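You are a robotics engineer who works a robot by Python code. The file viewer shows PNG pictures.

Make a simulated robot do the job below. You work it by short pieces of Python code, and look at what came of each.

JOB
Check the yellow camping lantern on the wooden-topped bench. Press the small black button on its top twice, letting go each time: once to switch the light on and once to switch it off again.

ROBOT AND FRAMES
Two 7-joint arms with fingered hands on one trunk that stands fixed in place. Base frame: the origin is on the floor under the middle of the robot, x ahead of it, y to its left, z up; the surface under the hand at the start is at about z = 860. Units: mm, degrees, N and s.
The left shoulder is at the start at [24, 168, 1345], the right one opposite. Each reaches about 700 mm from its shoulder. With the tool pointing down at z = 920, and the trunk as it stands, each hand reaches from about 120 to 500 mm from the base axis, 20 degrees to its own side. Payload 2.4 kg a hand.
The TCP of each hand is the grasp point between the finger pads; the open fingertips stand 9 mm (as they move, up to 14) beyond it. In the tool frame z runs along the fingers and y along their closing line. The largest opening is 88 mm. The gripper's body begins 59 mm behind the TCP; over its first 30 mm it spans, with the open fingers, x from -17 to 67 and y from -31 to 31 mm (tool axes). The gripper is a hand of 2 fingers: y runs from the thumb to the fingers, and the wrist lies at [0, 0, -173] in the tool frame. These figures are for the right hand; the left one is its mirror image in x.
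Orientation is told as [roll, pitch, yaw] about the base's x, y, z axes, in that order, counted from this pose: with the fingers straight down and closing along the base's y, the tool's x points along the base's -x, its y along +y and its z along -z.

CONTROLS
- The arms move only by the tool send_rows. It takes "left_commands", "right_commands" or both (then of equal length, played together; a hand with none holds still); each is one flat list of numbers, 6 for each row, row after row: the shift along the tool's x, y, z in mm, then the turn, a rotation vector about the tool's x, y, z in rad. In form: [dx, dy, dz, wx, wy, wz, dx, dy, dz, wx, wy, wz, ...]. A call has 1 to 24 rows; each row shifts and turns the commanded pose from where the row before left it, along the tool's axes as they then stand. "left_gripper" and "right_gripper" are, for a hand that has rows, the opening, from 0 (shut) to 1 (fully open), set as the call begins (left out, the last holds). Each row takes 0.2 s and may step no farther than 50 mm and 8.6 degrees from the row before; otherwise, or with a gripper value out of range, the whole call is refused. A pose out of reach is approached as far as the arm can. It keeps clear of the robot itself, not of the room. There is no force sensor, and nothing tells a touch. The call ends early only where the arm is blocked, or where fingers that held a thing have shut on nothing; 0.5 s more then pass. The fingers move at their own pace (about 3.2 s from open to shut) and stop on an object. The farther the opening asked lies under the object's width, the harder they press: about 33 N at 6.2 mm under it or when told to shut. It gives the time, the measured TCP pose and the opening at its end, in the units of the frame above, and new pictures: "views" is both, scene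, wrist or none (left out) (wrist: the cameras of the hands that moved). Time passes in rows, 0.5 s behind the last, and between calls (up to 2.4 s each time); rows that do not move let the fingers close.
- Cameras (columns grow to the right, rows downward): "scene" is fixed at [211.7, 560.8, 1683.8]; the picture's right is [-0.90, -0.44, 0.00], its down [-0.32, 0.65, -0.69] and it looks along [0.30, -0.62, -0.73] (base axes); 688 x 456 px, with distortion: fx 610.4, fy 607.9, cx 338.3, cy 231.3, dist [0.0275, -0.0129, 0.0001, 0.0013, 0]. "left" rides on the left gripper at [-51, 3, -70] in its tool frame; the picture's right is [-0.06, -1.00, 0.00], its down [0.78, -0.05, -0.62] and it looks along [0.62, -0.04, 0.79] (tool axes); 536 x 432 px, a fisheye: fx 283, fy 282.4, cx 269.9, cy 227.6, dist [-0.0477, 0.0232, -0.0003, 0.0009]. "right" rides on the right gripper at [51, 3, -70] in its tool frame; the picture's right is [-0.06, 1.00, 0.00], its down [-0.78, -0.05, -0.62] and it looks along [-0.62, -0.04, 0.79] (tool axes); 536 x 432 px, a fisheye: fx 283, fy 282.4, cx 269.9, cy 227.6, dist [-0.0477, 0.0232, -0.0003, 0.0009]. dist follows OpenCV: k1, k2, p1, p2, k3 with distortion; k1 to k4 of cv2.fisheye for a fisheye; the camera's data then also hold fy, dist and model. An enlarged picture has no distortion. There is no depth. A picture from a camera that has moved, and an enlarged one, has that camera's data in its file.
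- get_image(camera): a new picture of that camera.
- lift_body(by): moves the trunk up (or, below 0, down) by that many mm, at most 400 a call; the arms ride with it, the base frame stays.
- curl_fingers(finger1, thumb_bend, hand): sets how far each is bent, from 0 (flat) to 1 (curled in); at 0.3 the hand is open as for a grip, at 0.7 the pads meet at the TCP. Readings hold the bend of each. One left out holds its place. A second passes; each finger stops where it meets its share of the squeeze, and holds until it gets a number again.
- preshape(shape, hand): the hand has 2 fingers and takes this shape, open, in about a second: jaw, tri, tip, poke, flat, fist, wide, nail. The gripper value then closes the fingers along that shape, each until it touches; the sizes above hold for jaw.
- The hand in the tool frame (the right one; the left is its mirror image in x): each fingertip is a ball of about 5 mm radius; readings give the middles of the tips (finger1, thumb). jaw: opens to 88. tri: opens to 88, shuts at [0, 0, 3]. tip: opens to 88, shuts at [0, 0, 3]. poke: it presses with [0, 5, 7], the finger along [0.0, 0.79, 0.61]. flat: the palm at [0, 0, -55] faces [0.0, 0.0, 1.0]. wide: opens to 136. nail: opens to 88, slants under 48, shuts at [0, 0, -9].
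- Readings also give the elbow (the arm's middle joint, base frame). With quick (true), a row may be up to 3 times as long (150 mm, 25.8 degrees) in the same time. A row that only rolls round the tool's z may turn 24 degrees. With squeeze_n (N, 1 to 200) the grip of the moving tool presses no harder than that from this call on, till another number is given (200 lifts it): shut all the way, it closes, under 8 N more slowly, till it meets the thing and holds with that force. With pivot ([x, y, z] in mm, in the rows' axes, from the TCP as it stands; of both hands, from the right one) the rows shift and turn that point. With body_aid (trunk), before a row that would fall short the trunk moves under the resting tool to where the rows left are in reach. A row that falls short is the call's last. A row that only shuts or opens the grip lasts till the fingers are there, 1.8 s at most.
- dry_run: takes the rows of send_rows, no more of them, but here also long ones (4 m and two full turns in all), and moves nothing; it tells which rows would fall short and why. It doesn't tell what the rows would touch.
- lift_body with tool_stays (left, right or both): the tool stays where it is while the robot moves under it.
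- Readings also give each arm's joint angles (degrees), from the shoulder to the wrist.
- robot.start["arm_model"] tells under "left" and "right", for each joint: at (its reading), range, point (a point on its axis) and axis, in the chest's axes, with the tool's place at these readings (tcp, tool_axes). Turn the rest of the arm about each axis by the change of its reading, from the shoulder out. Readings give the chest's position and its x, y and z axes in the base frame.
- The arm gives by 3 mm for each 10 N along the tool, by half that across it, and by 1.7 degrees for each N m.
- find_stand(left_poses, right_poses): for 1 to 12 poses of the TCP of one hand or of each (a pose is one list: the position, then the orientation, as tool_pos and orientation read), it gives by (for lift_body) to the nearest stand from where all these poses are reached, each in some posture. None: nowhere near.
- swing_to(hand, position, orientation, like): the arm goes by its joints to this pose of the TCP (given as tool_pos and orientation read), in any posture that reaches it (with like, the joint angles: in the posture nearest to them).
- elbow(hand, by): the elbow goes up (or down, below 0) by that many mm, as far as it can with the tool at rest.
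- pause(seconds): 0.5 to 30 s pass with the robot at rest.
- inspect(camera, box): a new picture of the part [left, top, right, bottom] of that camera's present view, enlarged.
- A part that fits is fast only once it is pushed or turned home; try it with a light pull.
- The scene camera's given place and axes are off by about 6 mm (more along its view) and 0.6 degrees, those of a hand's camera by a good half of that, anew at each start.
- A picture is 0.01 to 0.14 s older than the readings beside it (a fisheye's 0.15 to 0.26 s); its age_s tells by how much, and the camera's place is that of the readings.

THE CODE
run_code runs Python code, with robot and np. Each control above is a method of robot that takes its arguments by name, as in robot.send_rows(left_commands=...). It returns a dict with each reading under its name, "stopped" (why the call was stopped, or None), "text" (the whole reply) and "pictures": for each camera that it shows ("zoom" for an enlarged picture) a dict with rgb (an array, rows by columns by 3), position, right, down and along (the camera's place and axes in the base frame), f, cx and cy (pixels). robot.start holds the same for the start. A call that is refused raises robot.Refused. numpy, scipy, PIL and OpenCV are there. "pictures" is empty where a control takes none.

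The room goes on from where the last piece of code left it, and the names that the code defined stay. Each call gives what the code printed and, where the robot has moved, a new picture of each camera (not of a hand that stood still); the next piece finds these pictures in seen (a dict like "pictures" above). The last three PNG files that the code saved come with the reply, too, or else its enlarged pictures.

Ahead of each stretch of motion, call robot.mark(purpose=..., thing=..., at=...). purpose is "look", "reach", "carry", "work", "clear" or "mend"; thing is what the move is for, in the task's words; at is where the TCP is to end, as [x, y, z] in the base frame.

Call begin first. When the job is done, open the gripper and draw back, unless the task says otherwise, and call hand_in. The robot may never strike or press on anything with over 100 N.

Request:
begin()

```text
The code runs in /workdir/runs/start0.
t: 0.0
left_tool_pos: [321.3, 310.6, 1199.2]
left_orientation: [0.0, -0.1, 0.0]
left_opening: 88.0
left_shape: jaw
left_bend: [0.3, 0.3]
left_fingertips: [[-0.4, 49.1, 2.9], [-0.5, -50.3, 3.0]]
left_joint angles: [39.1, 67.3, -20.5, 114.7, 81.1, -115.0, 124.1]
left_elbow: [114.9, 413.5, 1268.6]
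right_tool_pos: [356.8, 26.2, 1317.9]
right_orientation: [-0.1, 0.0, 0.0]
right_opening: 88.2
right_shape: jaw
right_bend: [0.3, 0.3]
right_fingertips: [[0.5, 48.6, 4.6], [-0.6, -48.6, 2.3]]
right_joint angles: [96.4, 10.9, -65.7, 89.7, 95.7, -115.2, -8.8]
right_elbow: [292.6, -194.3, 1381.4]
trunk travel left (down, up): [-574.0, 276.0]
chest position: [8.7, 2.3, 1345.1]
chest axes: [[0.9998, 0.0, -0.0178], [0.0, 1.0, -0.0015], [0.0178, 0.0015, 0.9998]]
at 0 s; pictures: scene, right, left
```

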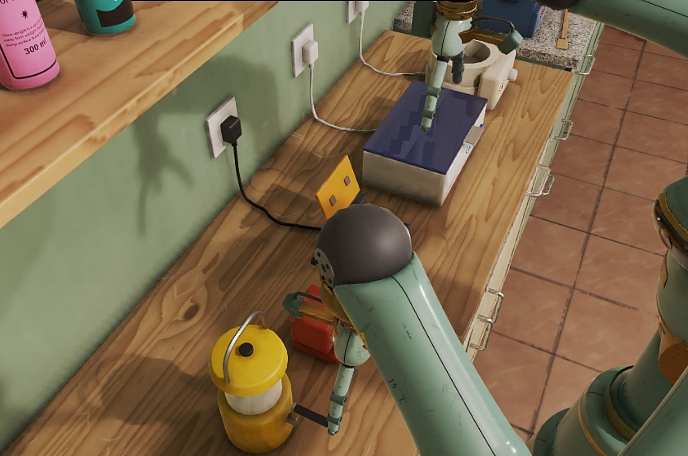

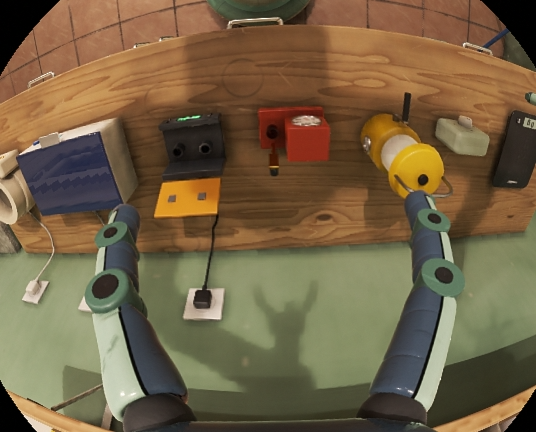

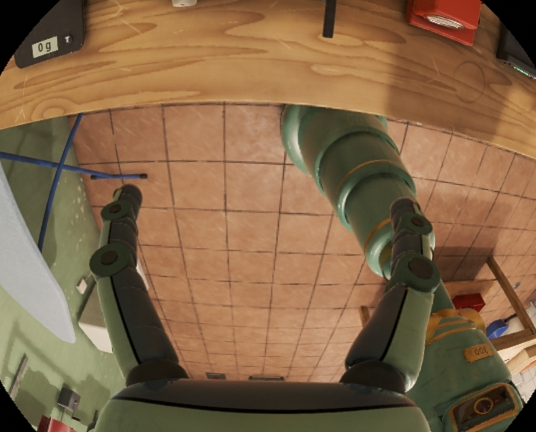

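```python
import json
from PIL import Image
print(robot.start.keys())
for k,p in robot.start['pictures'].items():
    print(k,{a:b for a,b in p.items() if a!='rgb'})
print(robot.start['arm_model'])
zs=robot.inspect(camera='scene',box=[180,300,330,456])['pictures']['zoom']
zr=robot.inspect(camera='right',box=[350,90,470,210])['pictures']['zoom']
for z in (zs,zr): print({a:b for a,b in z.items() if a!='rgb'}, z['rgb'].shape)
```

```text
dict_keys(['stopped', 'text', 't', 'left_tool_pos', 'left_orientation', 'left_opening', 'left_shape', 'left_bend', 'left_fingertips', 'left_joint angles', 'left_elbow', 'right_tool_pos', 'right_orientation', 'right_opening', 'right_shape', 'right_bend', 'right_fingertips', 'right_joint angles', 'right_elbow', 'trunk travel left (down, up)', 'chest position', 'chest axes', 'pictures', 'arm_model'])
scene {'position': array([ 211.7,  560.8, 1683.8]), 'right': array([-0.8983, -0.4394,  0.    ]), 'down': array([-0.3198,  0.6539, -0.6857]), 'along': array([ 0.3013, -0.6159, -0.7279]), 'f': 610.4, 'cx': 338.3, 'cy': 231.3, 'fy': 607.9, 'dist': array([ 0.0275, -0.0129,  0.0001,  0.0013,  0.    ]), 'model': 'radial', 'age_s': 0.09}
right {'position': array([ 307. ,   28.4, 1387.9]), 'right': array([ 0.0611,  0.9981, -0.0012]), 'down': array([ 0.7846, -0.0473,  0.6181]), 'along': array([ 0.6169, -0.0387, -0.786 ]), 'f': 283.0, 'cx': 269.9, 'cy': 227.6, 'fy': 282.4, 'dist': array([-0.0477,  0.0232, -0.0003,  0.0009]), 'model': 'fisheye', 'age_s': 0.241}
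left {'position': array([ 374.4,  313.3, 1269.5]), 'right': array([ 6.180e-02, -9.981e-01,  9.000e-04]), 'down': array([-0.7828, -0.0479,  0.6203]), 'along': array([-0.6191, -0.0391, -0.7843]), 'f': 283.0, 'cx': 269.9, 'cy': 227.6, 'fy': 282.4, 'dist': array([-0.0477,  0.0232, -0.0003,  0.0009]), 'model': 'fisheye', 'age_s': 0.193}
{'left': {'at': [39.15, 67.28, -20.48, 114.69, 81.05, -115.01, 124.08], 'range': [[-66.0, 170.0], [-23.0, 147.0], [-147.0, 147.0], [2.0, 144.0], [-164.0, 164.0], [-115.0, 115.0], [-172.0, 172.0]], 'point': [[15.8, 101.7, 0.5], [15.8, 165.8, 0.6], [35.7, 240.7, -23.5], [107.5, 411.7, -70.4], [183.6, 392.5, -39.0], [309.5, 306.2, 35.1], [310.6, 306.3, -19.9]], 'axis': [[0.0, -1.0, -0.0015], [0.7736, -0.0009, 0.6337], [-0.2447, -0.9229, 0.2974], [0.2769, -0.3605, -0.8907], [-0.7421, 0.5087, -0.4366], [-0.56, -0.8284, -0.0134], [-0.0202, -0.0026, 0.9998]], 'slides': [False, False, False, False, False, False, False], 'tcp': [313.0, 306.6, -137.9], 'tool_axes': [[-0.9998, -0.0003, -0.0202], [-0.0004, 1.0, 0.0026], [0.0202, 0.0026, -0.9998]]}, 'right': {'at': [96.37, 10.9, -65.69, 89.71, 95.69, -115.25, -8.82], 'range': [[-66.0, 170.0], [-23.0, 147.0], [-147.0, 147.0], [2.0, 144.0], [-164.0, 164.0], [-115.0, 115.0], [-172.0, 172.0]], 'point': [[15.8, -105.7, 0.2], [15.8, -169.8, 0.1], [95.0, -185.2, 9.2], [283.0, -196.4, 42.1], [320.1, -130.4, 79.5], [342.1, 21.3, 152.5], [343.2, 21.3, 97.6]], 'axis': [[0.0, -1.0, -0.0015], [0.1139, 0.0015, -0.9935], [0.9756, -0.1892, 0.1116], [-0.1812, -0.4055, 0.8959], [0.1292, 0.8933, 0.4305], [0.9881, -0.1525, 0.02], [0.0205, 0.0014, -0.9998]], 'slides': [False, False, False, False, False, False, False], 'tcp': [345.6, 21.5, -20.5], 'tool_axes': [[-0.9998, -0.0009, -0.0205], [-0.0009, 1.0, 0.0014], [0.0205, 0.0014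, -0.9998]]}}
{'position': array([ 211.7,  560.8, 1683.8]), 'right': array([-0.8983, -0.4394,  0.    ]), 'down': array([-0.3198,  0.6539, -0.6857]), 'along': array([ 0.3013, -0.6159, -0.7279]), 'f': 1771.1, 'cx': 585.4, 'cy': -200.1, 'age_s': 0.09} (452, 688, 3)
{'position': array([ 307. ,   28.4, 1387.9]), 'right': array([ 0.0611,  0.9981, -0.0012]), 'down': array([ 0.7846, -0.0473,  0.6181]), 'along': array([ 0.6169, -0.0387, -0.786 ]), 'f': 764.9, 'cx': -224.0, 'cy': 554.3, 'age_s': 0.241} (536, 536, 3)
at 0 s; pictures: 002_zoom.png, 003_zoom.png
```

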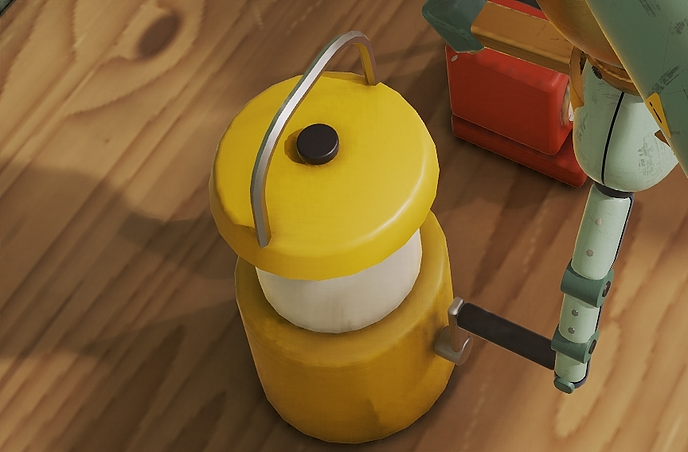

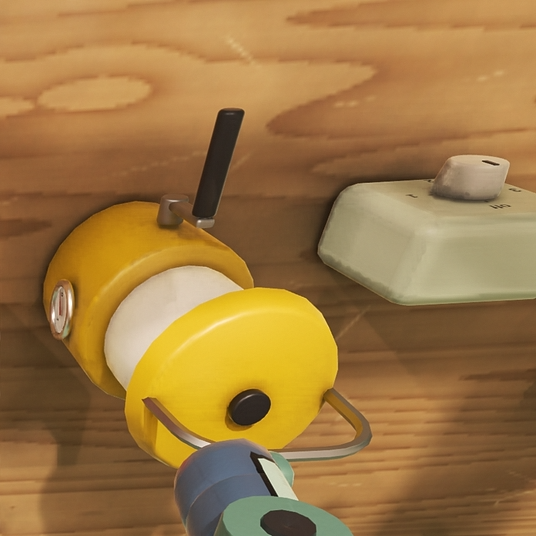

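```python
import cv2
def ray(p,u,v):
    if 'dist' in p:
        K=np.array([[p['f'],0,p['cx']],[0,p['fy'],p['cy']],[0,0,1.]])
        pt=np.array([[[u,v]]],float)
        if p['model']=='fisheye': x,y=cv2.fisheye.undistortPoints(pt,K,np.array(p['dist'],float))[0,0]
        else: x,y=cv2.undistortPoints(pt,K,np.array(p['dist'],float))[0,0]
    else: x,y=(u-p['cx'])/p['f'],(v-p['cy'])/p['f']
    d=x*np.array(p['right'])+y*np.array(p['down'])+np.array(p['along'])
    return np.array(p['position'],float),d/np.linalg.norm(d)
def tri(*rs):
    A=np.zeros((3,3));b=np.zeros(3)
    for o,d in rs:
        M=np.eye(3)-np.outer(d,d);A+=M;b+=M@o
    X=np.linalg.solve(A,b)
    return X.round(1),[round(float(np.linalg.norm(np.cross(X-o,d))),1) for o,d in rs]
def proj(p,X):
    d=np.array(X,float)-p['position'];c=np.array([d@p['right'],d@p['down'],d@p['along']])
    if 'dist' in p:
        K=np.array([[p['f'],0,p['cx']],[0,p['fy'],p['cy']],[0,0,1.]])
        if p['model']=='fisheye': return cv2.fisheye.projectPoints(c.reshape(1,1,3),np.zeros(3),np.zeros(3),K,np.array(p['dist'],float))[0].ravel()
        return cv2.projectPoints(c.reshape(1,1,3),np.zeros(3),np.zeros(3),K,np.array(p['dist'],float))[0].ravel()
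    return np.array([p['f']*c[0]/c[2]+p['cx'],p['f']*c[1]/c[2]+p['cy']])
def onz(r,z):
    o,d=r;return (o+d*(z-o[2])/d[2]).round(1)
print('button',tri(ray(zs,318,140),ray(zr,251,408)))
print('foot +y',tri(ray(zs,264,244),ray(zr,331,394)))
print('foot -y',tri(ray(zs,372,83),ray(zr,147,401)))
print('crank end',tri(ray(zs,459,313),ray(zr,204,218)))
zs2=robot.inspect(camera='scene',box=[205,305,295,385])['pictures']['zoom']
zr2=robot.inspect(camera='right',box=[385,140,460,215])['pictures']['zoom']
```

```text
button (array([ 491.5,  247.6, 1050.8]), [3.1, 3.1])
foot +y (array([ 491.8,  292.7, 1038.3]), [4.2, 4.2])
foot -y (array([ 493. ,  204.4, 1034.8]), [3.3, 3.3])
crank end (array([429.4, 249.4, 954.3]), [2.9, 2.9])
at 0 s; pictures: 004_zoom.png, 005_zoom.png
```

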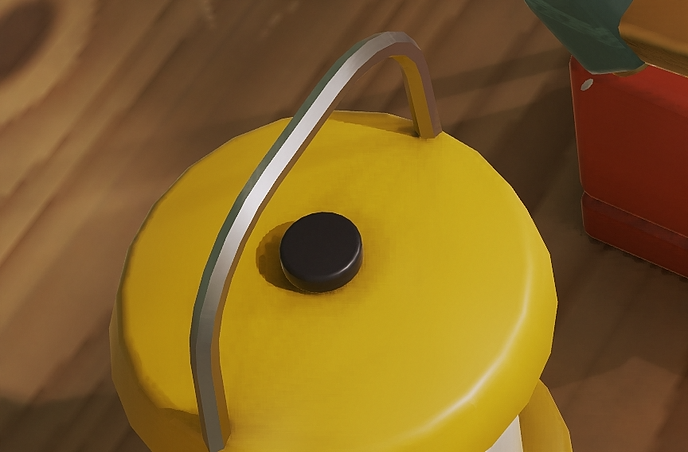

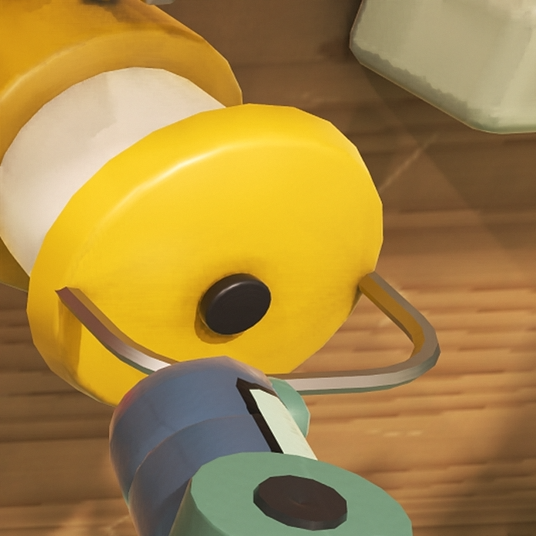

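```python
B,e=tri(ray(zs2,321,245),ray(zr2,239,306));print(B,e)
F1,e=tri(ray(zs2,217,447),ray(zr2,367,280));print(F1,e)
F2,e=tri(ray(zs2,430,134),ray(zr2,64,291));print(F2,e)
hs=[(217,447),(208,390),(204,340),(212,285),(243,217),(283,155),(325,95),(360,55),(388,42),(408,52),(420,90),(430,134)]
hr=[(64,291),(95,323),(125,352),(160,367),(300,385),(350,382),(395,377),(422,365),(429,346),(405,317),(367,280)]
for nm,z,pts in (('s',zs2,hs),('r',zr2,hr)):
    o,d=ray(z,*((321,245) if nm=='s' else (239,306)))
    off=B-(o+d*((B-o)@d))
    for tilt in (0,10,20):
        n=np.array([np.cos(np.radians(tilt)),0,-np.sin(np.radians(tilt))]);P0=(F1+F2)/2
        out=[]
        for u,v in pts:
            o,d=ray(z,u,v);o=o+off
            out.append((o+d*((P0-o)@n)/(d@n)).round(0).tolist())
        print(nm,tilt,out)
print('button dia',82/zs2['f']*((B-zs2['position'])@zs2['along']), 'cap',445/zs2['f']*((B-zs2['position'])@zs2['along']))
```

```text
[ 491.6  247.9 1050.8] [3.1, 3.1]
[ 492.1  292.2 1036.7] [4.0, 4.0]
[ 492.3  204.2 1034.5] [3.2, 3.2]
s 0 [[492.0, 291.0, 1034.0], [492.0, 290.0, 1055.0], [492.0, 287.0, 1071.0], [492.0, 281.0, 1083.0], [492.0, 268.0, 1090.0], [492.0, 253.0, 1092.0], [492.0, 237.0, 1092.0], [492.0, 224.0, 1089.0], [492.0, 214.0, 1082.0], [492.0, 207.0, 1070.0], [492.0, 205.0, 1053.0], [492.0, 204.0, 1034.0]]
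s 10 [[492.0, 292.0, 1035.0], [495.0, 287.0, 1049.0], [497.0, 283.0, 1061.0], [498.0, 275.0, 1070.0], [499.0, 261.0, 1075.0], [499.0, 245.0, 1076.0], [499.0, 228.0, 1076.0], [499.0, 215.0, 1075.0], [498.0, 206.0, 1069.0], [497.0, 202.0, 1060.0], [494.0, 203.0, 1048.0], [492.0, 204.0, 1035.0]]
s 20 [[492.0, 292.0, 1035.0], [496.0, 286.0, 1046.0], [499.0, 280.0, 1055.0], [502.0, 272.0, 1062.0], [503.0, 257.0, 1066.0], [504.0, 240.0, 1067.0], [504.0, 223.0, 1067.0], [503.0, 210.0, 1066.0], [502.0, 202.0, 1061.0], [499.0, 199.0, 1055.0], [496.0, 201.0, 1045.0], [492.0, 204.0, 1035.0]]
r 0 [[492.0, 204.0, 1035.0], [492.0, 205.0, 1055.0], [492.0, 207.0, 1072.0], [492.0, 213.0, 1081.0], [492.0, 243.0, 1094.0], [492.0, 256.0, 1093.0], [492.0, 269.0, 1092.0], [492.0, 279.0, 1087.0], [492.0, 286.0, 1077.0], [492.0, 289.0, 1061.0], [492.0, 291.0, 1038.0]]
r 10 [[492.0, 204.0, 1035.0], [495.0, 208.0, 1051.0], [497.0, 212.0, 1064.0], [498.0, 219.0, 1071.0], [500.0, 253.0, 1081.0], [500.0, 266.0, 1081.0], [500.0, 279.0, 1080.0], [499.0, 288.0, 1076.0], [498.0, 294.0, 1068.0], [496.0, 294.0, 1055.0], [493.0, 292.0, 1038.0]]
r 20 [[492.0, 204.0, 1035.0], [497.0, 209.0, 1048.0], [500.0, 215.0, 1058.0], [503.0, 223.0, 1064.0], [506.0, 259.0, 1073.0], [506.0, 273.0, 1073.0], [505.0, 285.0, 1072.0], [504.0, 294.0, 1068.0], [502.0, 299.0, 1062.0], [498.0, 297.0, 1051.0], [493.0, 292.0, 1037.0]]
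button dia 17.56128813677397 cap 95.30211244956607
at 0 s; pictures: none, as the robot has not moved
```

```python
from scipy.spatial.transform import Rotation as Rot, Slerp
R0=np.diag([-1.,1,-1])
def Rof(rpy): return Rot.from_euler('xyz',rpy,degrees=True).as_matrix()@R0
def rows_from(poses):
    out=[]
    for (p0,Ra),(p1,Rb) in zip(poses[:-1],poses[1:]):
        out+=list(Ra.T@(np.array(p1)-np.array(p0)))+list(Rot.from_matrix(Ra.T@Rb).as_rotvec())
    return [float(x) for x in out]
def line(p0,Ra,p1,Rb,n):
    sl=Slerp([0,1],Rot.from_matrix([Ra,Rb]));p0=np.array(p0,float);p1=np.array(p1,float)
    ss=[(1-np.cos(np.pi*i/n))/2 for i in range(n+1)]
    return [(p0+(p1-p0)*s,sl(s).as_matrix()) for s in ss]
st=robot.start
Rw=Rof([0,-52,0]);print(Rw.round(2))
P1=np.array([452,248,1082.])
rows1=rows_from(line(st['left_tool_pos'],Rof(st['left_orientation']),P1,Rw,14))
print(robot.dry_run(left_commands=rows1+rows_from([(P1,Rw),([490,248,1066],Rw),([490,248,1052],Rw)]))['text'])
S=st['pictures']['scene'];Rr=st['pictures']['right']
# shelf front edge (line along y): intersect in x-z
def xz(r1,r2):
    (o1,d1),(o2,d2)=r1,r2
    t=np.linalg.solve(np.array([d1[[0,2]],-d2[[0,2]]]).T,(o2-o1)[[0,2]]);return (o1+t[0]*d1).round(0)
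print('shelf',xz(ray(S,130,107),ray(Rr,30,412)))
print('wall',onz(ray(S,150,295),860))
robot.inspect(camera='scene',box=[270,280,400,450])
robot.inspect(camera='scene',box=[400,0,540,140])
```

```text
[[-0.62  0.    0.79]
 [ 0.    1.    0.  ]
 [-0.79  0.   -0.62]]
every row is in reach
left fingertips at the last pose, as now bent (base frame): [[491.0, 295.0, 1051.0], [491.0, 196.0, 1051.0]]
shelf [ 560.  250. 1379.]
wall [772.7 136.1 860. ]
at 0 s; pictures: scene, 007_zoom.png, 008_zoom.png
```

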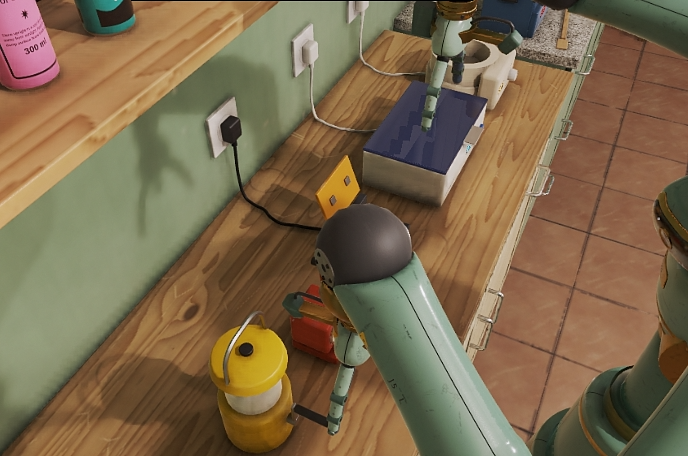

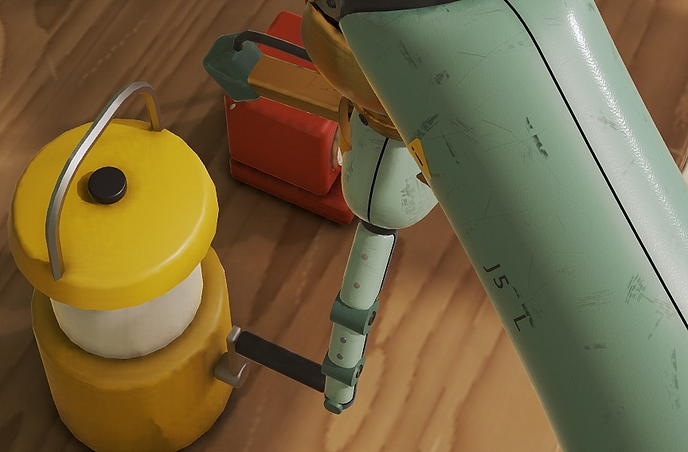

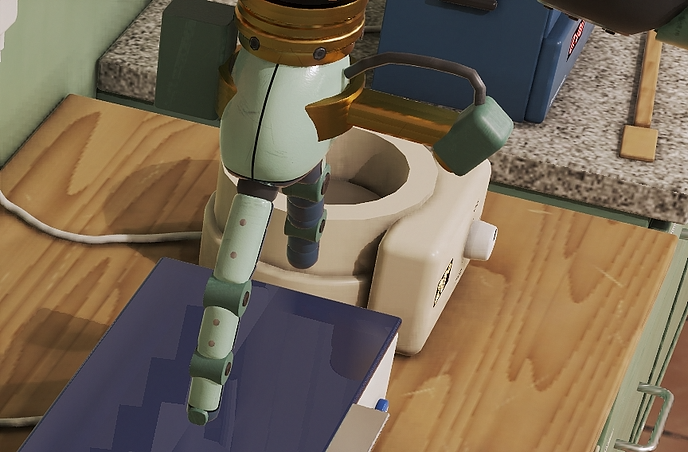

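```python
robot.mark(purpose='reach',thing='small black button on the lantern',at=P1.tolist())
r=robot.send_rows(left_commands=rows1,left_gripper=0,views='both')
print(r['text'])
cur=(P1.copy(),Rw.copy())
L=r['pictures']['left'];print(proj(L,B))
```

```text
t: 4.0
left_tool_pos: [450.9, 248.2, 1082.8]
left_orientation: [0.2, -51.6, -0.2]
left_opening: 14.8
left_shape: jaw
left_bend: [0.73, 0.53]
left_fingertips: [[0.5, 1.2, 3.0], [-0.1, -24.0, 3.2]]
left_joint angles: [15.4, 50.6, -26.7, 112.6, 19.5, -56.0, 132.3]
left_elbow: [91.8, 367.3, 1176.0]
right_tool_pos: [357.0, 25.7, 1318.2]
right_orientation: [-0.1, 0.1, 0.0]
right_opening: 88.2
right_shape: jaw
right_bend: [0.3, 0.3]
right_fingertips: [[0.5, 48.6, 4.6], [-0.6, -48.6, 2.3]]
right_joint angles: [96.5, 10.8, -65.7, 89.5, 95.7, -115.4, -8.9]
right_elbow: [290.5, -195.6, 1383.4]
left joints allow a turn about the tool's z of: [360.0, -110.0]
trunk travel left (down, up): [-574.0, 276.0]
chest position: [8.6, 1.9, 1344.7]
chest axes: [[0.9998, 0.0, -0.0178], [0.0, 1.0, -0.0012], [0.0178, 0.0012, 0.9998]]
[266.7347201  151.28966041]
at 4 s; pictures: scene, left
```

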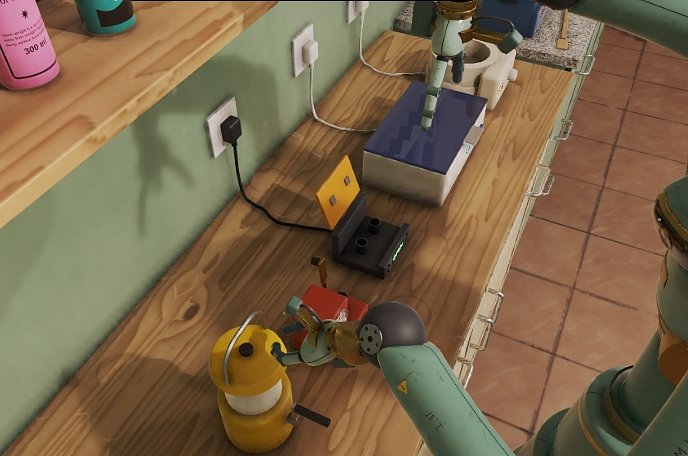

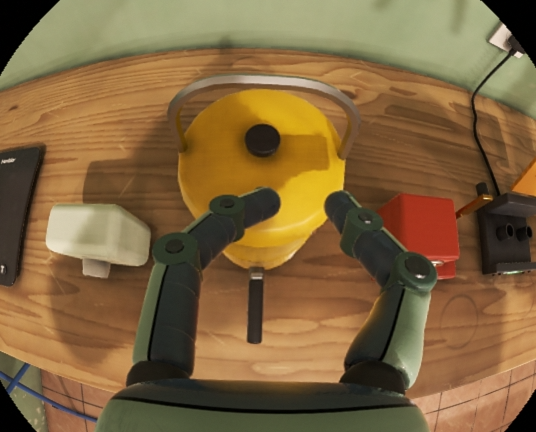

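```python
g=robot.get_image(camera='left');print(g['text']);L=g['pictures']['left']
Image.fromarray(L['rgb']).save('L.png')
zl=robot.inspect(camera='left',box=[160,60,370,240])['pictures']['zoom'];Image.fromarray(zl['rgb']).save('zl.png')
zs3=robot.inspect(camera='scene',box=[200,295,350,420])['pictures']['zoom'];Image.fromarray(zs3['rgb']).save('zs3.png')
for z in (zl,zs3): print({a:b for a,b in z.items() if a!='rgb'}, z['rgb'].shape)
```

```text
taken
{'position': array([ 427.5,  249.4, 1166.3]), 'right': array([ 0.0373, -0.9982,  0.0463]), 'down': array([-0.9717, -0.0471, -0.2317]), 'along': array([ 0.2334, -0.0364, -0.9717]), 'f': 584.8, 'cx': 282.0, 'cy': 469.9, 'age_s': 0.177} (536, 536, 3)
{'position': array([ 211.7,  560.8, 1683.8]), 'right': array([-0.8983, -0.4394,  0.    ]), 'down': array([-0.3198,  0.6539, -0.6857]), 'along': array([ 0.3013, -0.6159, -0.7279]), 'f': 2206.4, 'cx': 572.5, 'cy': -230.9, 'age_s': 0.073} (452, 688, 3)
at 5 s; pictures: L.png, zl.png, zs3.png
```

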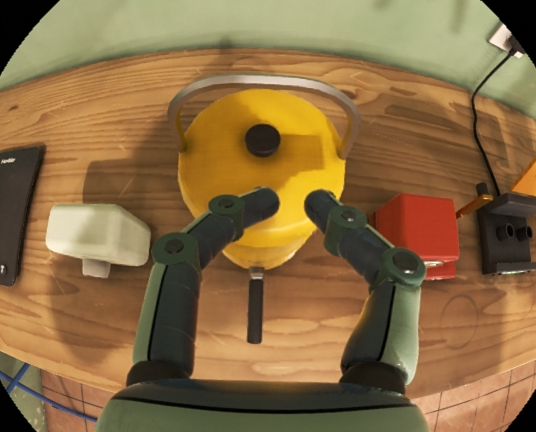

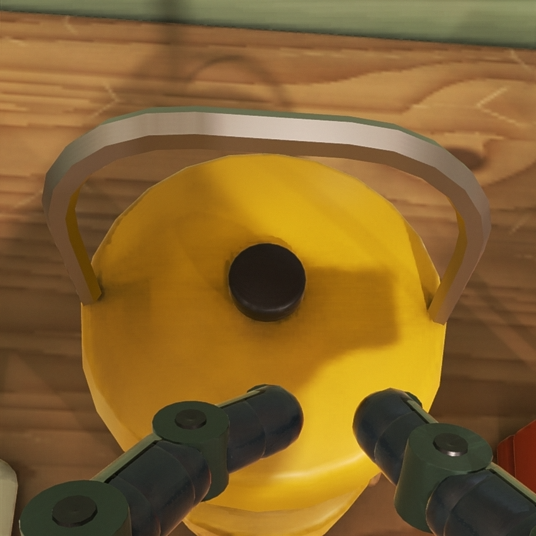

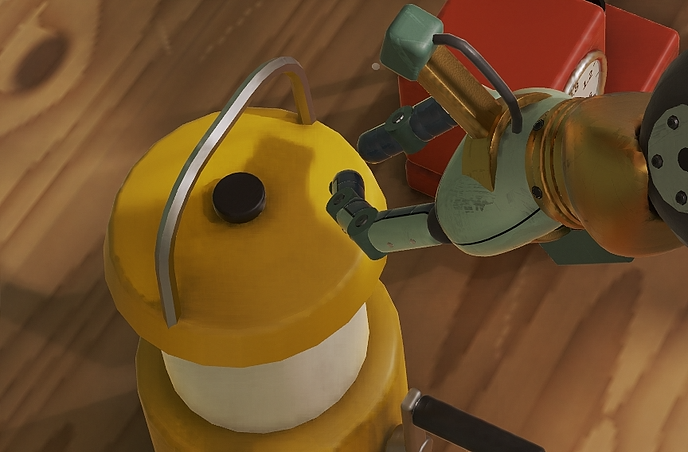

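```python
zl=robot.inspect(camera='left',box=[160,60,370,240])['pictures']['zoom'];Image.fromarray(zl['rgb']).save('zl.png')
zs3=robot.inspect(camera='scene',box=[200,295,350,420])['pictures']['zoom'];Image.fromarray(zs3['rgb']).save('zs3.png')
zr3=robot.inspect(camera='right',box=[380,105,490,215])['pictures']['zoom'];Image.fromarray(zr3['rgb']).save('zr3.png')
a,b,c=ray(zl,267,277),ray(zs2,321,245),ray(zr2,239,306)
print(tri(a,b),tri(a,c),tri(a,b,c))
print(tri(ray(zl,91,299),ray(zs2,217,447)),tri(ray(zl,91,299),ray(zr2,367,280)))
print(tri(ray(zl,437,318),ray(zs2,430,134)),tri(ray(zl,437,318),ray(zr2,64,291)))
```

```text
(array([ 488.5,  251.2, 1060. ]), [4.1, 4.1]) (array([ 497.6,  249.9, 1049.7]), [1.6, 1.6]) (array([ 493.1,  248.7, 1052.4]), [4.2, 5.1, 1.8])
(array([ 492.8,  291.9, 1037.5]), [4.9, 4.9]) (array([ 495.8,  290.9, 1040.2]), [0.9, 0.9])
(array([ 479.9,  218.8, 1064.1]), [3.8, 3.8]) (array([ 499.5,  206.5, 1031.8]), [1.9, 1.9])
at 5 s; pictures: zl.png, zs3.png, zr3.png
```

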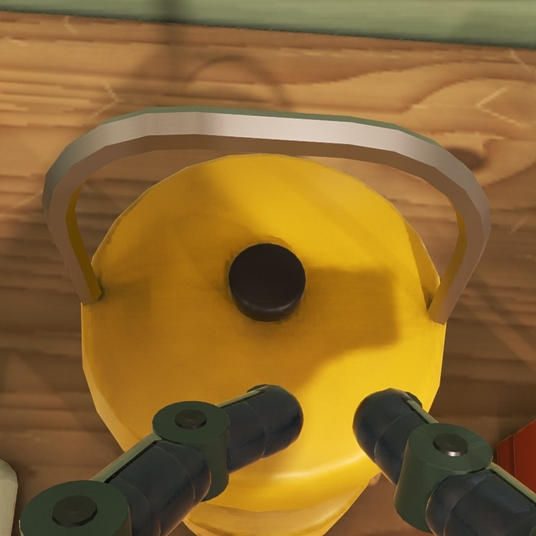

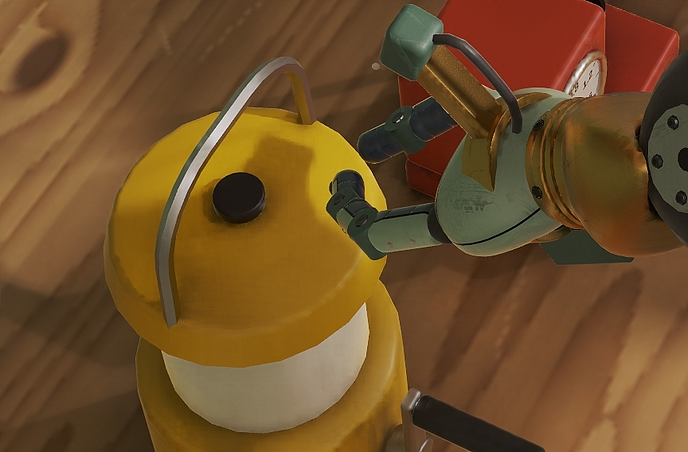

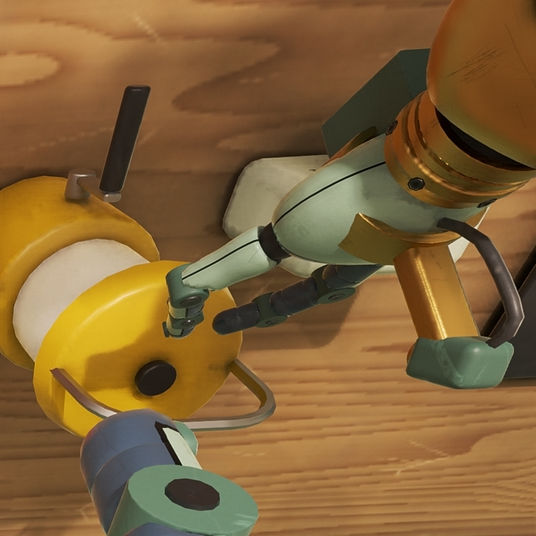

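```python
Rm=Rof(r['left_orientation']);Pm=np.array(r['left_tool_pos'])
tips=[Pm+Rm@np.array(t) for t in r['left_fingertips']]
print(tips)
for nm,z in (('l',zl),('s',zs3),('r',zr3)):
    im=z['rgb'].copy()
    for t in tips:
        uv=proj(z,t);rad=5*z['f']/((t-z['position'])@z['along']);print(nm,uv.round(1),round(rad,1))
        cv2.circle(im,tuple(int(round(x)) for x in uv),int(rad),(255,0,0),1)
    Image.fromarray(im).save(f'o_{nm}.png')
print(robot.dry_run(left_commands=[0,0,0,0,0,0])['text'])
```

```text
[array([ 452.94142234,  249.40334608, 1080.54732314]), array([ 453.45182079,  224.20226258, 1080.83867151])]
l [262.2 438.1] 32.8
l [426.  442.4] 32.5
s [322.  185.8] 15.7
s [360.  125.2] 15.3
r [225.  322.3] 11.6
r [165.1 327. ] 11.6
every row is in reach
left fingertips at the last pose, as now bent (base frame): [[453.0, 247.0, 1081.0], [453.0, 231.0, 1081.0]]
at 5 s; pictures: scene, left, o_l.png, o_s.png, o_r.png
```

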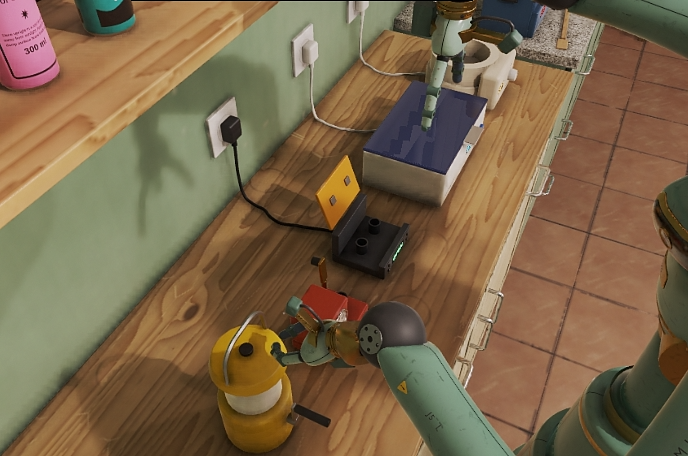

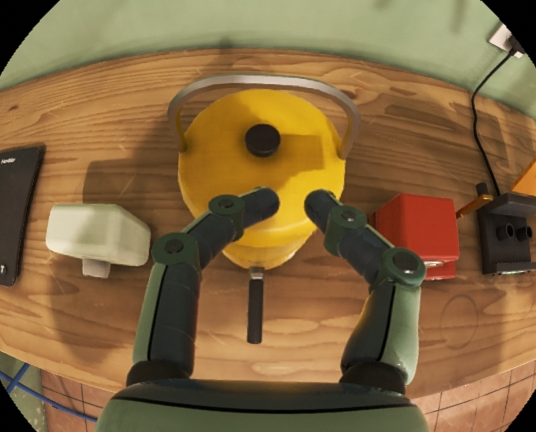

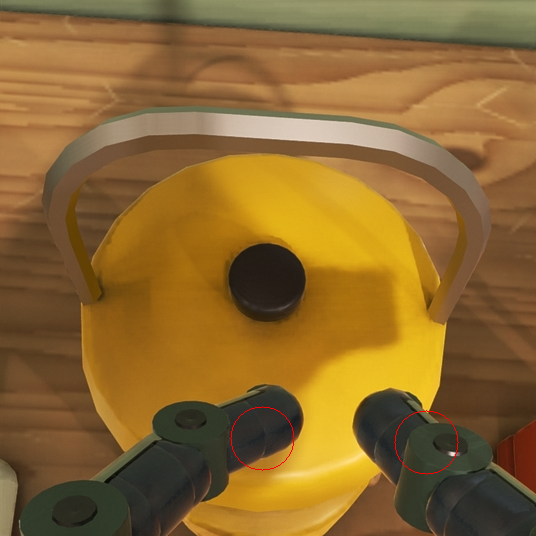

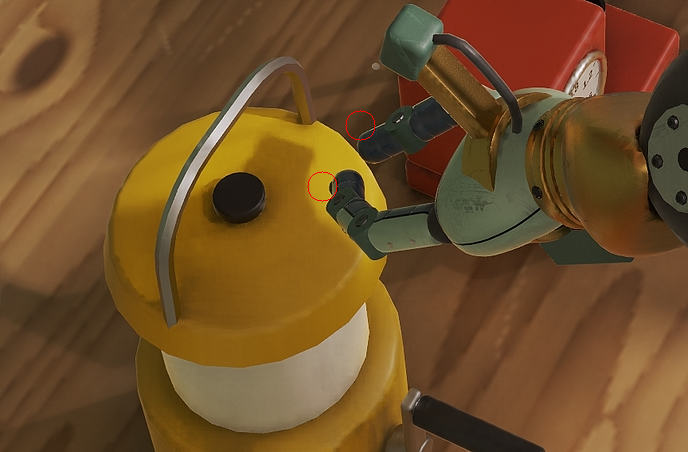

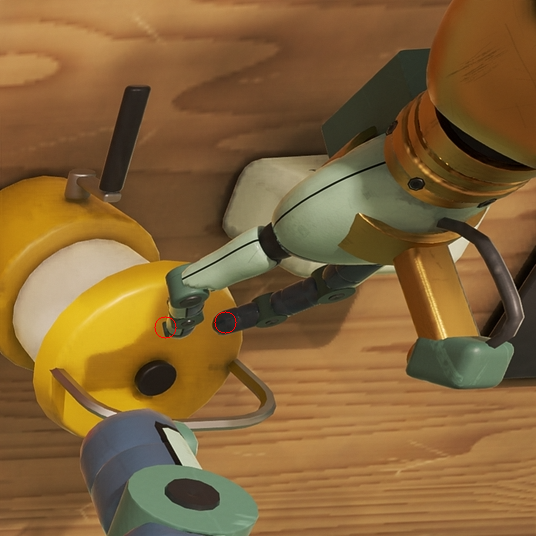

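```python
def offs(z,uv,X):
    o,d=ray(z,*uv);return X-(o+d*((X-o)@d))
ol,os_,or_=offs(zl,(271,418),tips[0]),offs(zs3,(348,185),tips[0]),offs(zr3,(225,322),tips[0])
print(ol,os_,or_)
def cr(z,uv,off):
    o,d=ray(z,*uv);return o+off,d
a,b,c=cr(zl,(267,277),ol),cr(zs3,(239,193),os_),cr(zr3,(158,380),or_)
print(tri(a,b),tri(a,c),tri(b,c),tri(a,b,c))
print('thumb',tri(cr(zl,(387,423),ol),cr(zs3,(373,147),os_)))
B2=tri(a,b,c)[0]
print('dia l',77/zl['f']*((B2-zl['position']-ol)@zl['along']),'dia s',52/zs3['f']*((B2-zs3['position']-os_)@zs3['along']))
for v in (113,152):
    o,d=cr(zl,(272,v),ol);print('bar',o+d*(B2[0]-o[0])/d[0])
```

```text
[-2.9500709   1.2001231  -1.00526011] [7.06690802 4.1512954  0.57128736] [ 0.100725   -0.00185248  0.04629523]
(array([ 496.8,  251.2, 1048.1]), [0.0, 0.0]) (array([ 497.7,  251.2, 1047.3]), [0.3, 0.3]) (array([ 497.3,  251. , 1047.8]), [0.4, 0.4]) (array([ 497.3,  251.1, 1047.7]), [0.2, 0.3, 0.5])
thumb (array([ 455. ,  230.4, 1075. ]), [0.0, 0.0])
dia l 17.27871570245725 dia s 17.45563601494092
bar [ 497.3         251.42947283 1092.07760755]
bar [ 497.3         251.1998097  1084.36553018]
at 5 s; pictures: none, as the robot has not moved
```

```python
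PH=np.array([495,253.5,1062.])
robot.mark(purpose='reach',thing='small black button on the lantern',at=PH.tolist())
r=robot.send_rows(left_commands=rows_from(line(Pm,Rm,PH,Rm,7)))
print(r['text'])
def looks(tag=''):
    global zl,zs3,zr3
    zl=robot.inspect(camera='left',box=[170,110,370,290])['pictures']['zoom'];Image.fromarray(zl['rgb']).save(f'zl{tag}.png')
    zs3=robot.inspect(camera='scene',box=[200,295,350,420])['pictures']['zoom'];Image.fromarray(zs3['rgb']).save(f'zs{tag}.png')
    zr3=robot.inspect(camera='right',box=[375,125,465,215])['pictures']['zoom'];Image.fromarray(zr3['rgb']).save(f'zr{tag}.png')
looks('h')
```

```text
t: 6.6
left_tool_pos: [495.7, 251.8, 1062.1]
left_orientation: [0.1, -51.6, -0.2]
left_opening: 0.0
left_shape: jaw
left_bend: [0.72, 0.69]
left_fingertips: [[0.2, 1.8, 3.5], [-0.1, -5.9, 1.6]]
left_joint angles: [23.8, 44.7, -31.4, 97.6, 21.0, -50.0, 126.9]
left_elbow: [125.2, 348.0, 1166.5]
right_tool_pos: [357.1, 25.8, 1318.2]
right_orientation: [-0.2, 0.1, 0.0]
right_opening: 88.2
right_shape: jaw
right_bend: [0.3, 0.3]
right_fingertips: [[0.5, 48.6, 4.6], [-0.6, -48.6, 2.3]]
right_joint angles: [96.4, 10.8, -65.7, 89.6, 95.7, -115.3, -8.8]
right_elbow: [290.5, -195.6, 1383.4]
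left joints allow a turn about the tool's z of: [360.0, -120.0]
trunk travel left (down, up): [-574.0, 276.0]
chest position: [8.9, 1.8, 1345.1]
chest axes: [[0.9998, 0.0, -0.018], [0.0, 1.0, -0.0011], [0.018, 0.0011, 0.9998]]
at 7 s; pictures: scene, left, zlh.png, zsh.png, zrh.png
```

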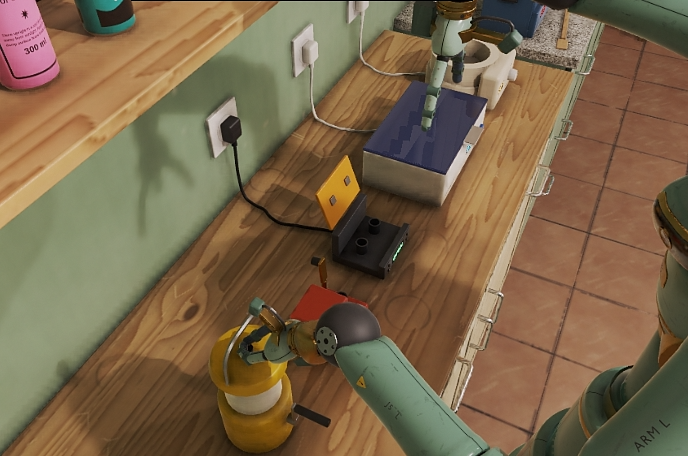

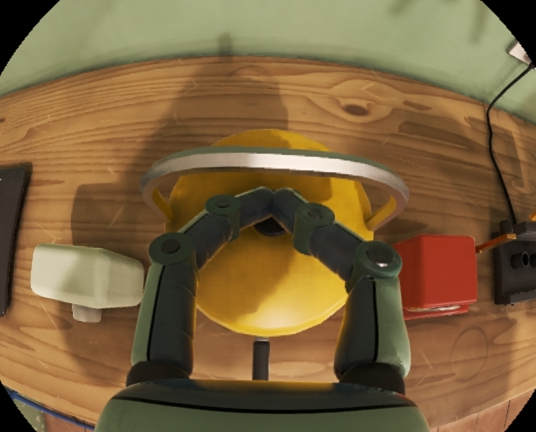

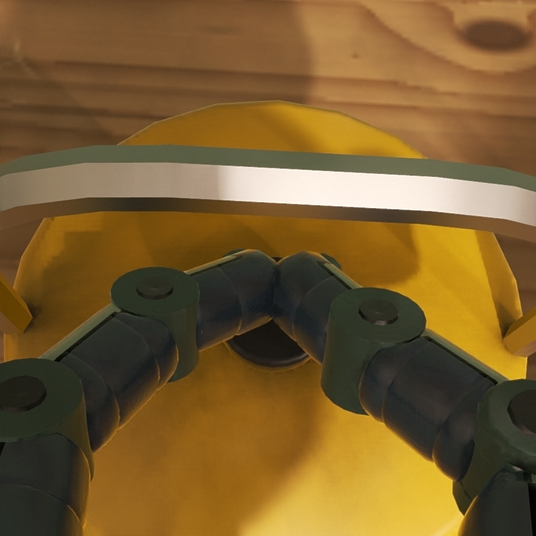

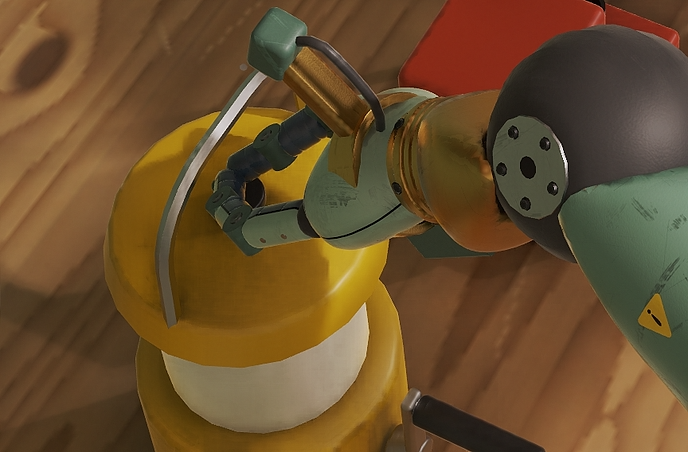

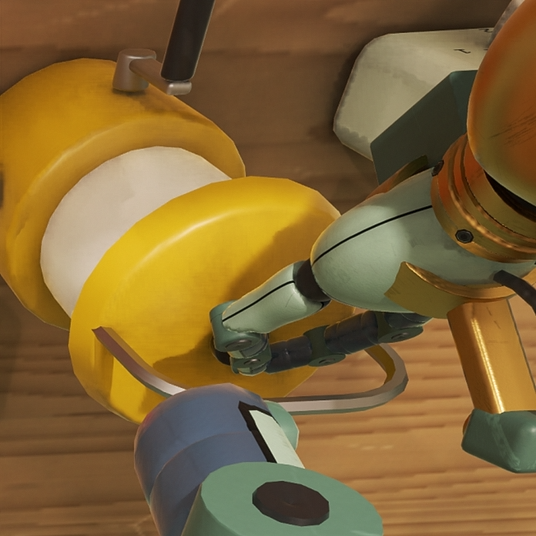

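```python
Rm=Rof(r['left_orientation']);Ph=np.array(r['left_tool_pos'])
PP=Ph+[0,1,-12.5]
robot.mark(purpose='work',thing='small black button on the lantern: press to switch the light on',at=PP.tolist())
r=robot.send_rows(left_commands=rows_from(line(Ph,Rm,PP,Rm,5)))
print(r['text'][:330])
looks('p1')
```

```text
t: 8.1
left_tool_pos: [494.7, 251.5, 1051.9]
left_orientation: [0.1, -52.0, -0.2]
left_opening: 3.0
left_shape: jaw
left_bend: [0.73, 0.69]
left_fingertips: [[0.0, 1.3, 2.3], [-0.6, -0.9, -2.5]]
left_joint angles: [22.9, 43.9, -31.3, 96.0, 19.9, -47.7, 126.8]
left_elbow: [125.3, 344.8, 1162.5]
right_tool_pos: [357.6, 25.0, 1318.
at 8 s; pictures: scene, left, zlp1.png, zsp1.png, zrp1.png
```

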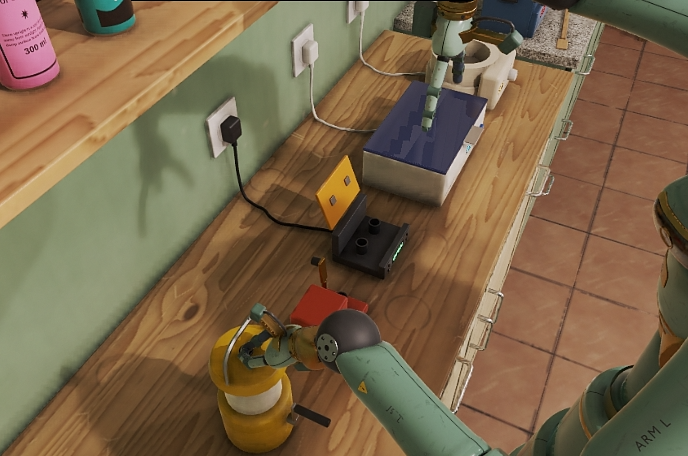

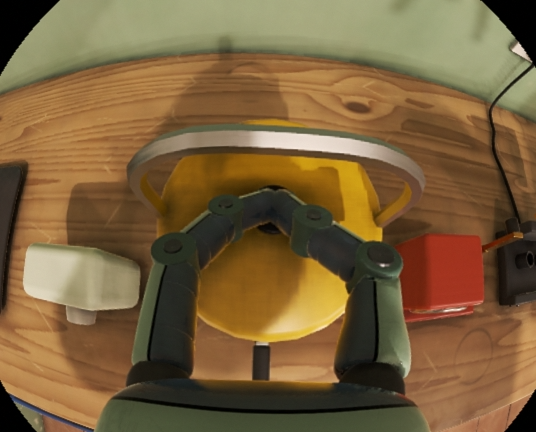

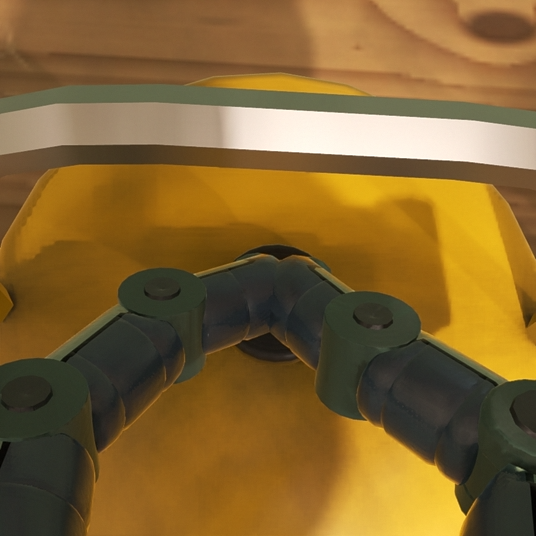

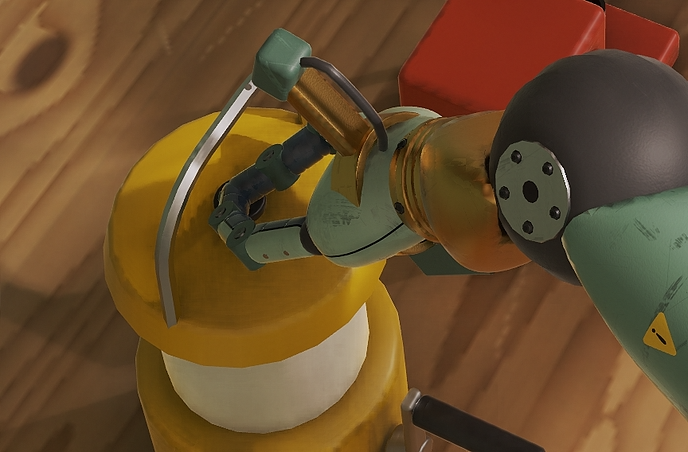

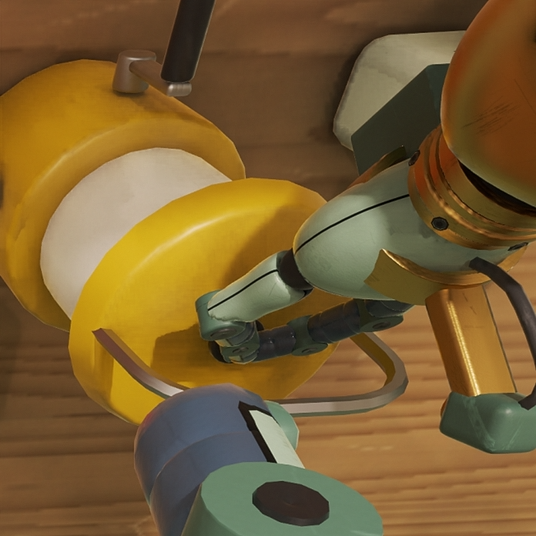

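```python
zp=robot.inspect(camera='scene',box=[205,305,295,385])['pictures']['zoom']
def crop(z,box,s=4): return np.array(Image.fromarray(z['rgb']).crop(box).resize(((box[2]-box[0])*s,(box[3]-box[1])*s),Image.BICUBIC))
def gam(a): return (255*(a/255.)**0.6).astype(np.uint8)
bx=(250,180,400,330)
Image.fromarray(gam(np.hstack([crop(zs2,bx),crop(zp,bx)]))).save('cmp.png')
zq=robot.inspect(camera='left',box=[230,170,315,255])['pictures']['zoom'];Image.fromarray(gam(zq['rgb'])).save('zq.png')
zp2=robot.inspect(camera='right',box=[385,140,460,215])['pictures']['zoom']
bx=(165,235,315,385)
Image.fromarray(gam(np.hstack([crop(zr2,bx),crop(zp2,bx)]))).save('cmp2.png')
print(proj(zs2,B)-proj(zs2,B-[0,0,1]), proj(zq,B2-ol),{a:b for a,b in zq.items() if a!='rgb'})
print(r['text'])
```

```text
[-0.52439114 -2.55464919] [297.35740801 215.49305614] {'position': array([ 470.5,  255.6, 1135.6]), 'right': array([ 0.0354, -0.9982,  0.0495]), 'down': array([-0.97  , -0.0463, -0.2388]), 'along': array([ 0.2406, -0.0396, -0.9698]), 'f': 1740.1, 'cx': 251.0, 'cy': 364.4, 'age_s': 0.198}
t: 8.1
left_tool_pos: [494.7, 251.5, 1051.9]
left_orientation: [0.1, -52.0, -0.2]
left_opening: 3.0
left_shape: jaw
left_bend: [0.73, 0.69]
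left_fingertips: [[0.0, 1.3, 2.3], [-0.6, -0.9, -2.5]]
left_joint angles: [22.9, 43.9, -31.3, 96.0, 19.9, -47.7, 126.8]
left_elbow: [125.3, 344.8, 1162.5]
right_tool_pos: [357.6, 25.0, 1318.0]
right_orientation: [-0.1, 0.1, 0.0]
right_opening: 88.2
right_shape: jaw
right_bend: [0.3, 0.3]
right_fingertips: [[0.5, 48.6, 4.6], [-0.6, -48.6, 2.3]]
right_joint angles: [96.3, 10.7, -65.8, 89.5, 95.6, -115.2, -8.9]
right_elbow: [291.4, -192.5, 1381.9]
left joints allow a turn about the tool's z of: [360.0, -120.0]
trunk travel left (down, up): [-574.0, 276.0]
chest position: [6.5, -0.1, 1343.4]
chest axes: [[0.9998, -0.0001, -0.0175], [0.0001, 1.0, -0.0004], [0.0175, 0.0004, 0.9998]]
at 8 s; pictures: cmp.png, zq.png, cmp2.png
```

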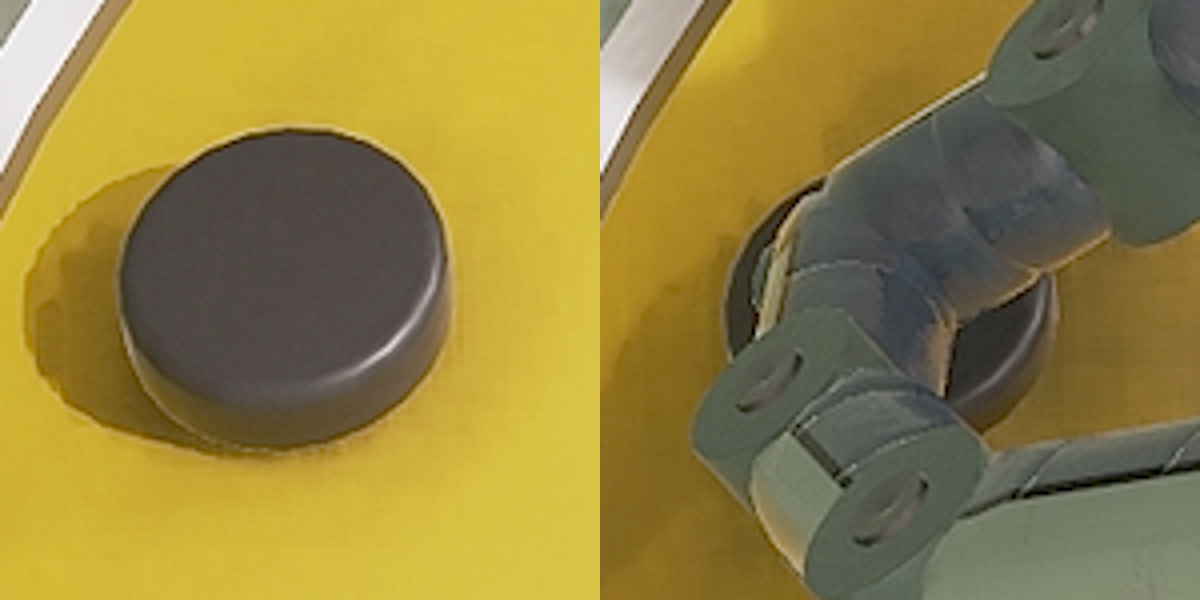

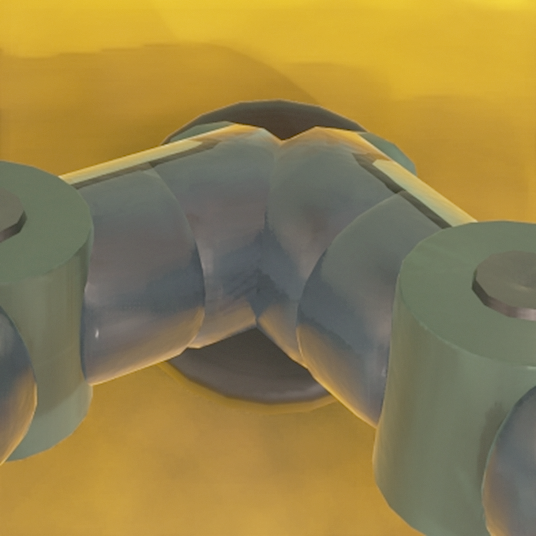

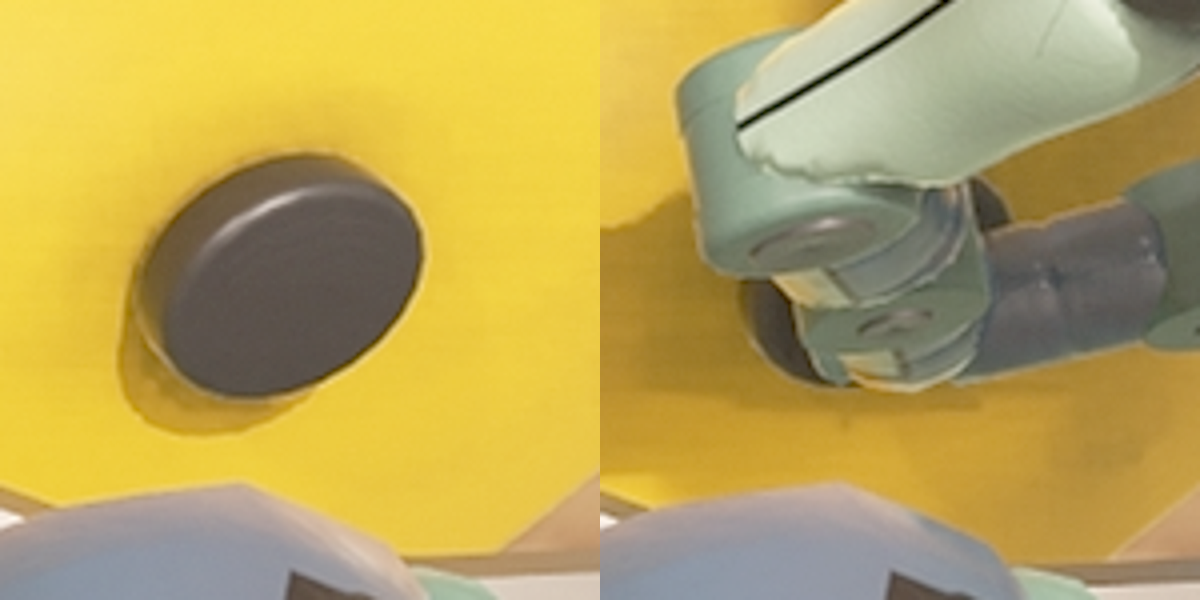

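```python
PP2=PP+[0,0,-3]
robot.mark(purpose='work',thing='small black button on the lantern: press to switch the light on',at=PP2.tolist())
r=robot.send_rows(left_commands=rows_from(line(PP,Rm,PP2,Rm,2)))
print(r['text'][:330])
def chk(tag):
    zp=robot.inspect(camera='scene',box=[205,305,295,385])['pictures']['zoom']
    bx=(250,180,400,330)
    Image.fromarray(gam(np.hstack([crop(zs2,bx),crop(zp,bx)]))).save(f'cmp{tag}.png')
    z=robot.inspect(camera='scene',box=[180,300,330,456])['pictures']['zoom'];Image.fromarray(z['rgb']).save(f'lan{tag}.png')
    print('globe',z['rgb'][290:320,310:370].mean((0,1)).round(0),'at start',zs['rgb'][290:320,310:370].mean((0,1)).round(0))
chk('p1b')
```

```text
t: 9.0
left_tool_pos: [494.3, 253.3, 1053.6]
left_orientation: [-0.1, -52.5, -0.1]
left_opening: 0.0
left_shape: jaw
left_bend: [0.73, 0.7]
left_fingertips: [[-0.4, 1.3, 2.4], [0.1, -3.5, 1.7]]
left_joint angles: [22.8, 43.9, -31.1, 95.8, 19.8, -47.2, 126.7]
left_elbow: [125.3, 344.8, 1162.5]
right_tool_pos: [357.5, 24.5, 1318.0
globe [138. 122.  92.] at start [164. 148. 119.]
at 9 s; pictures: scene, cmpp1b.png, lanp1b.png
```

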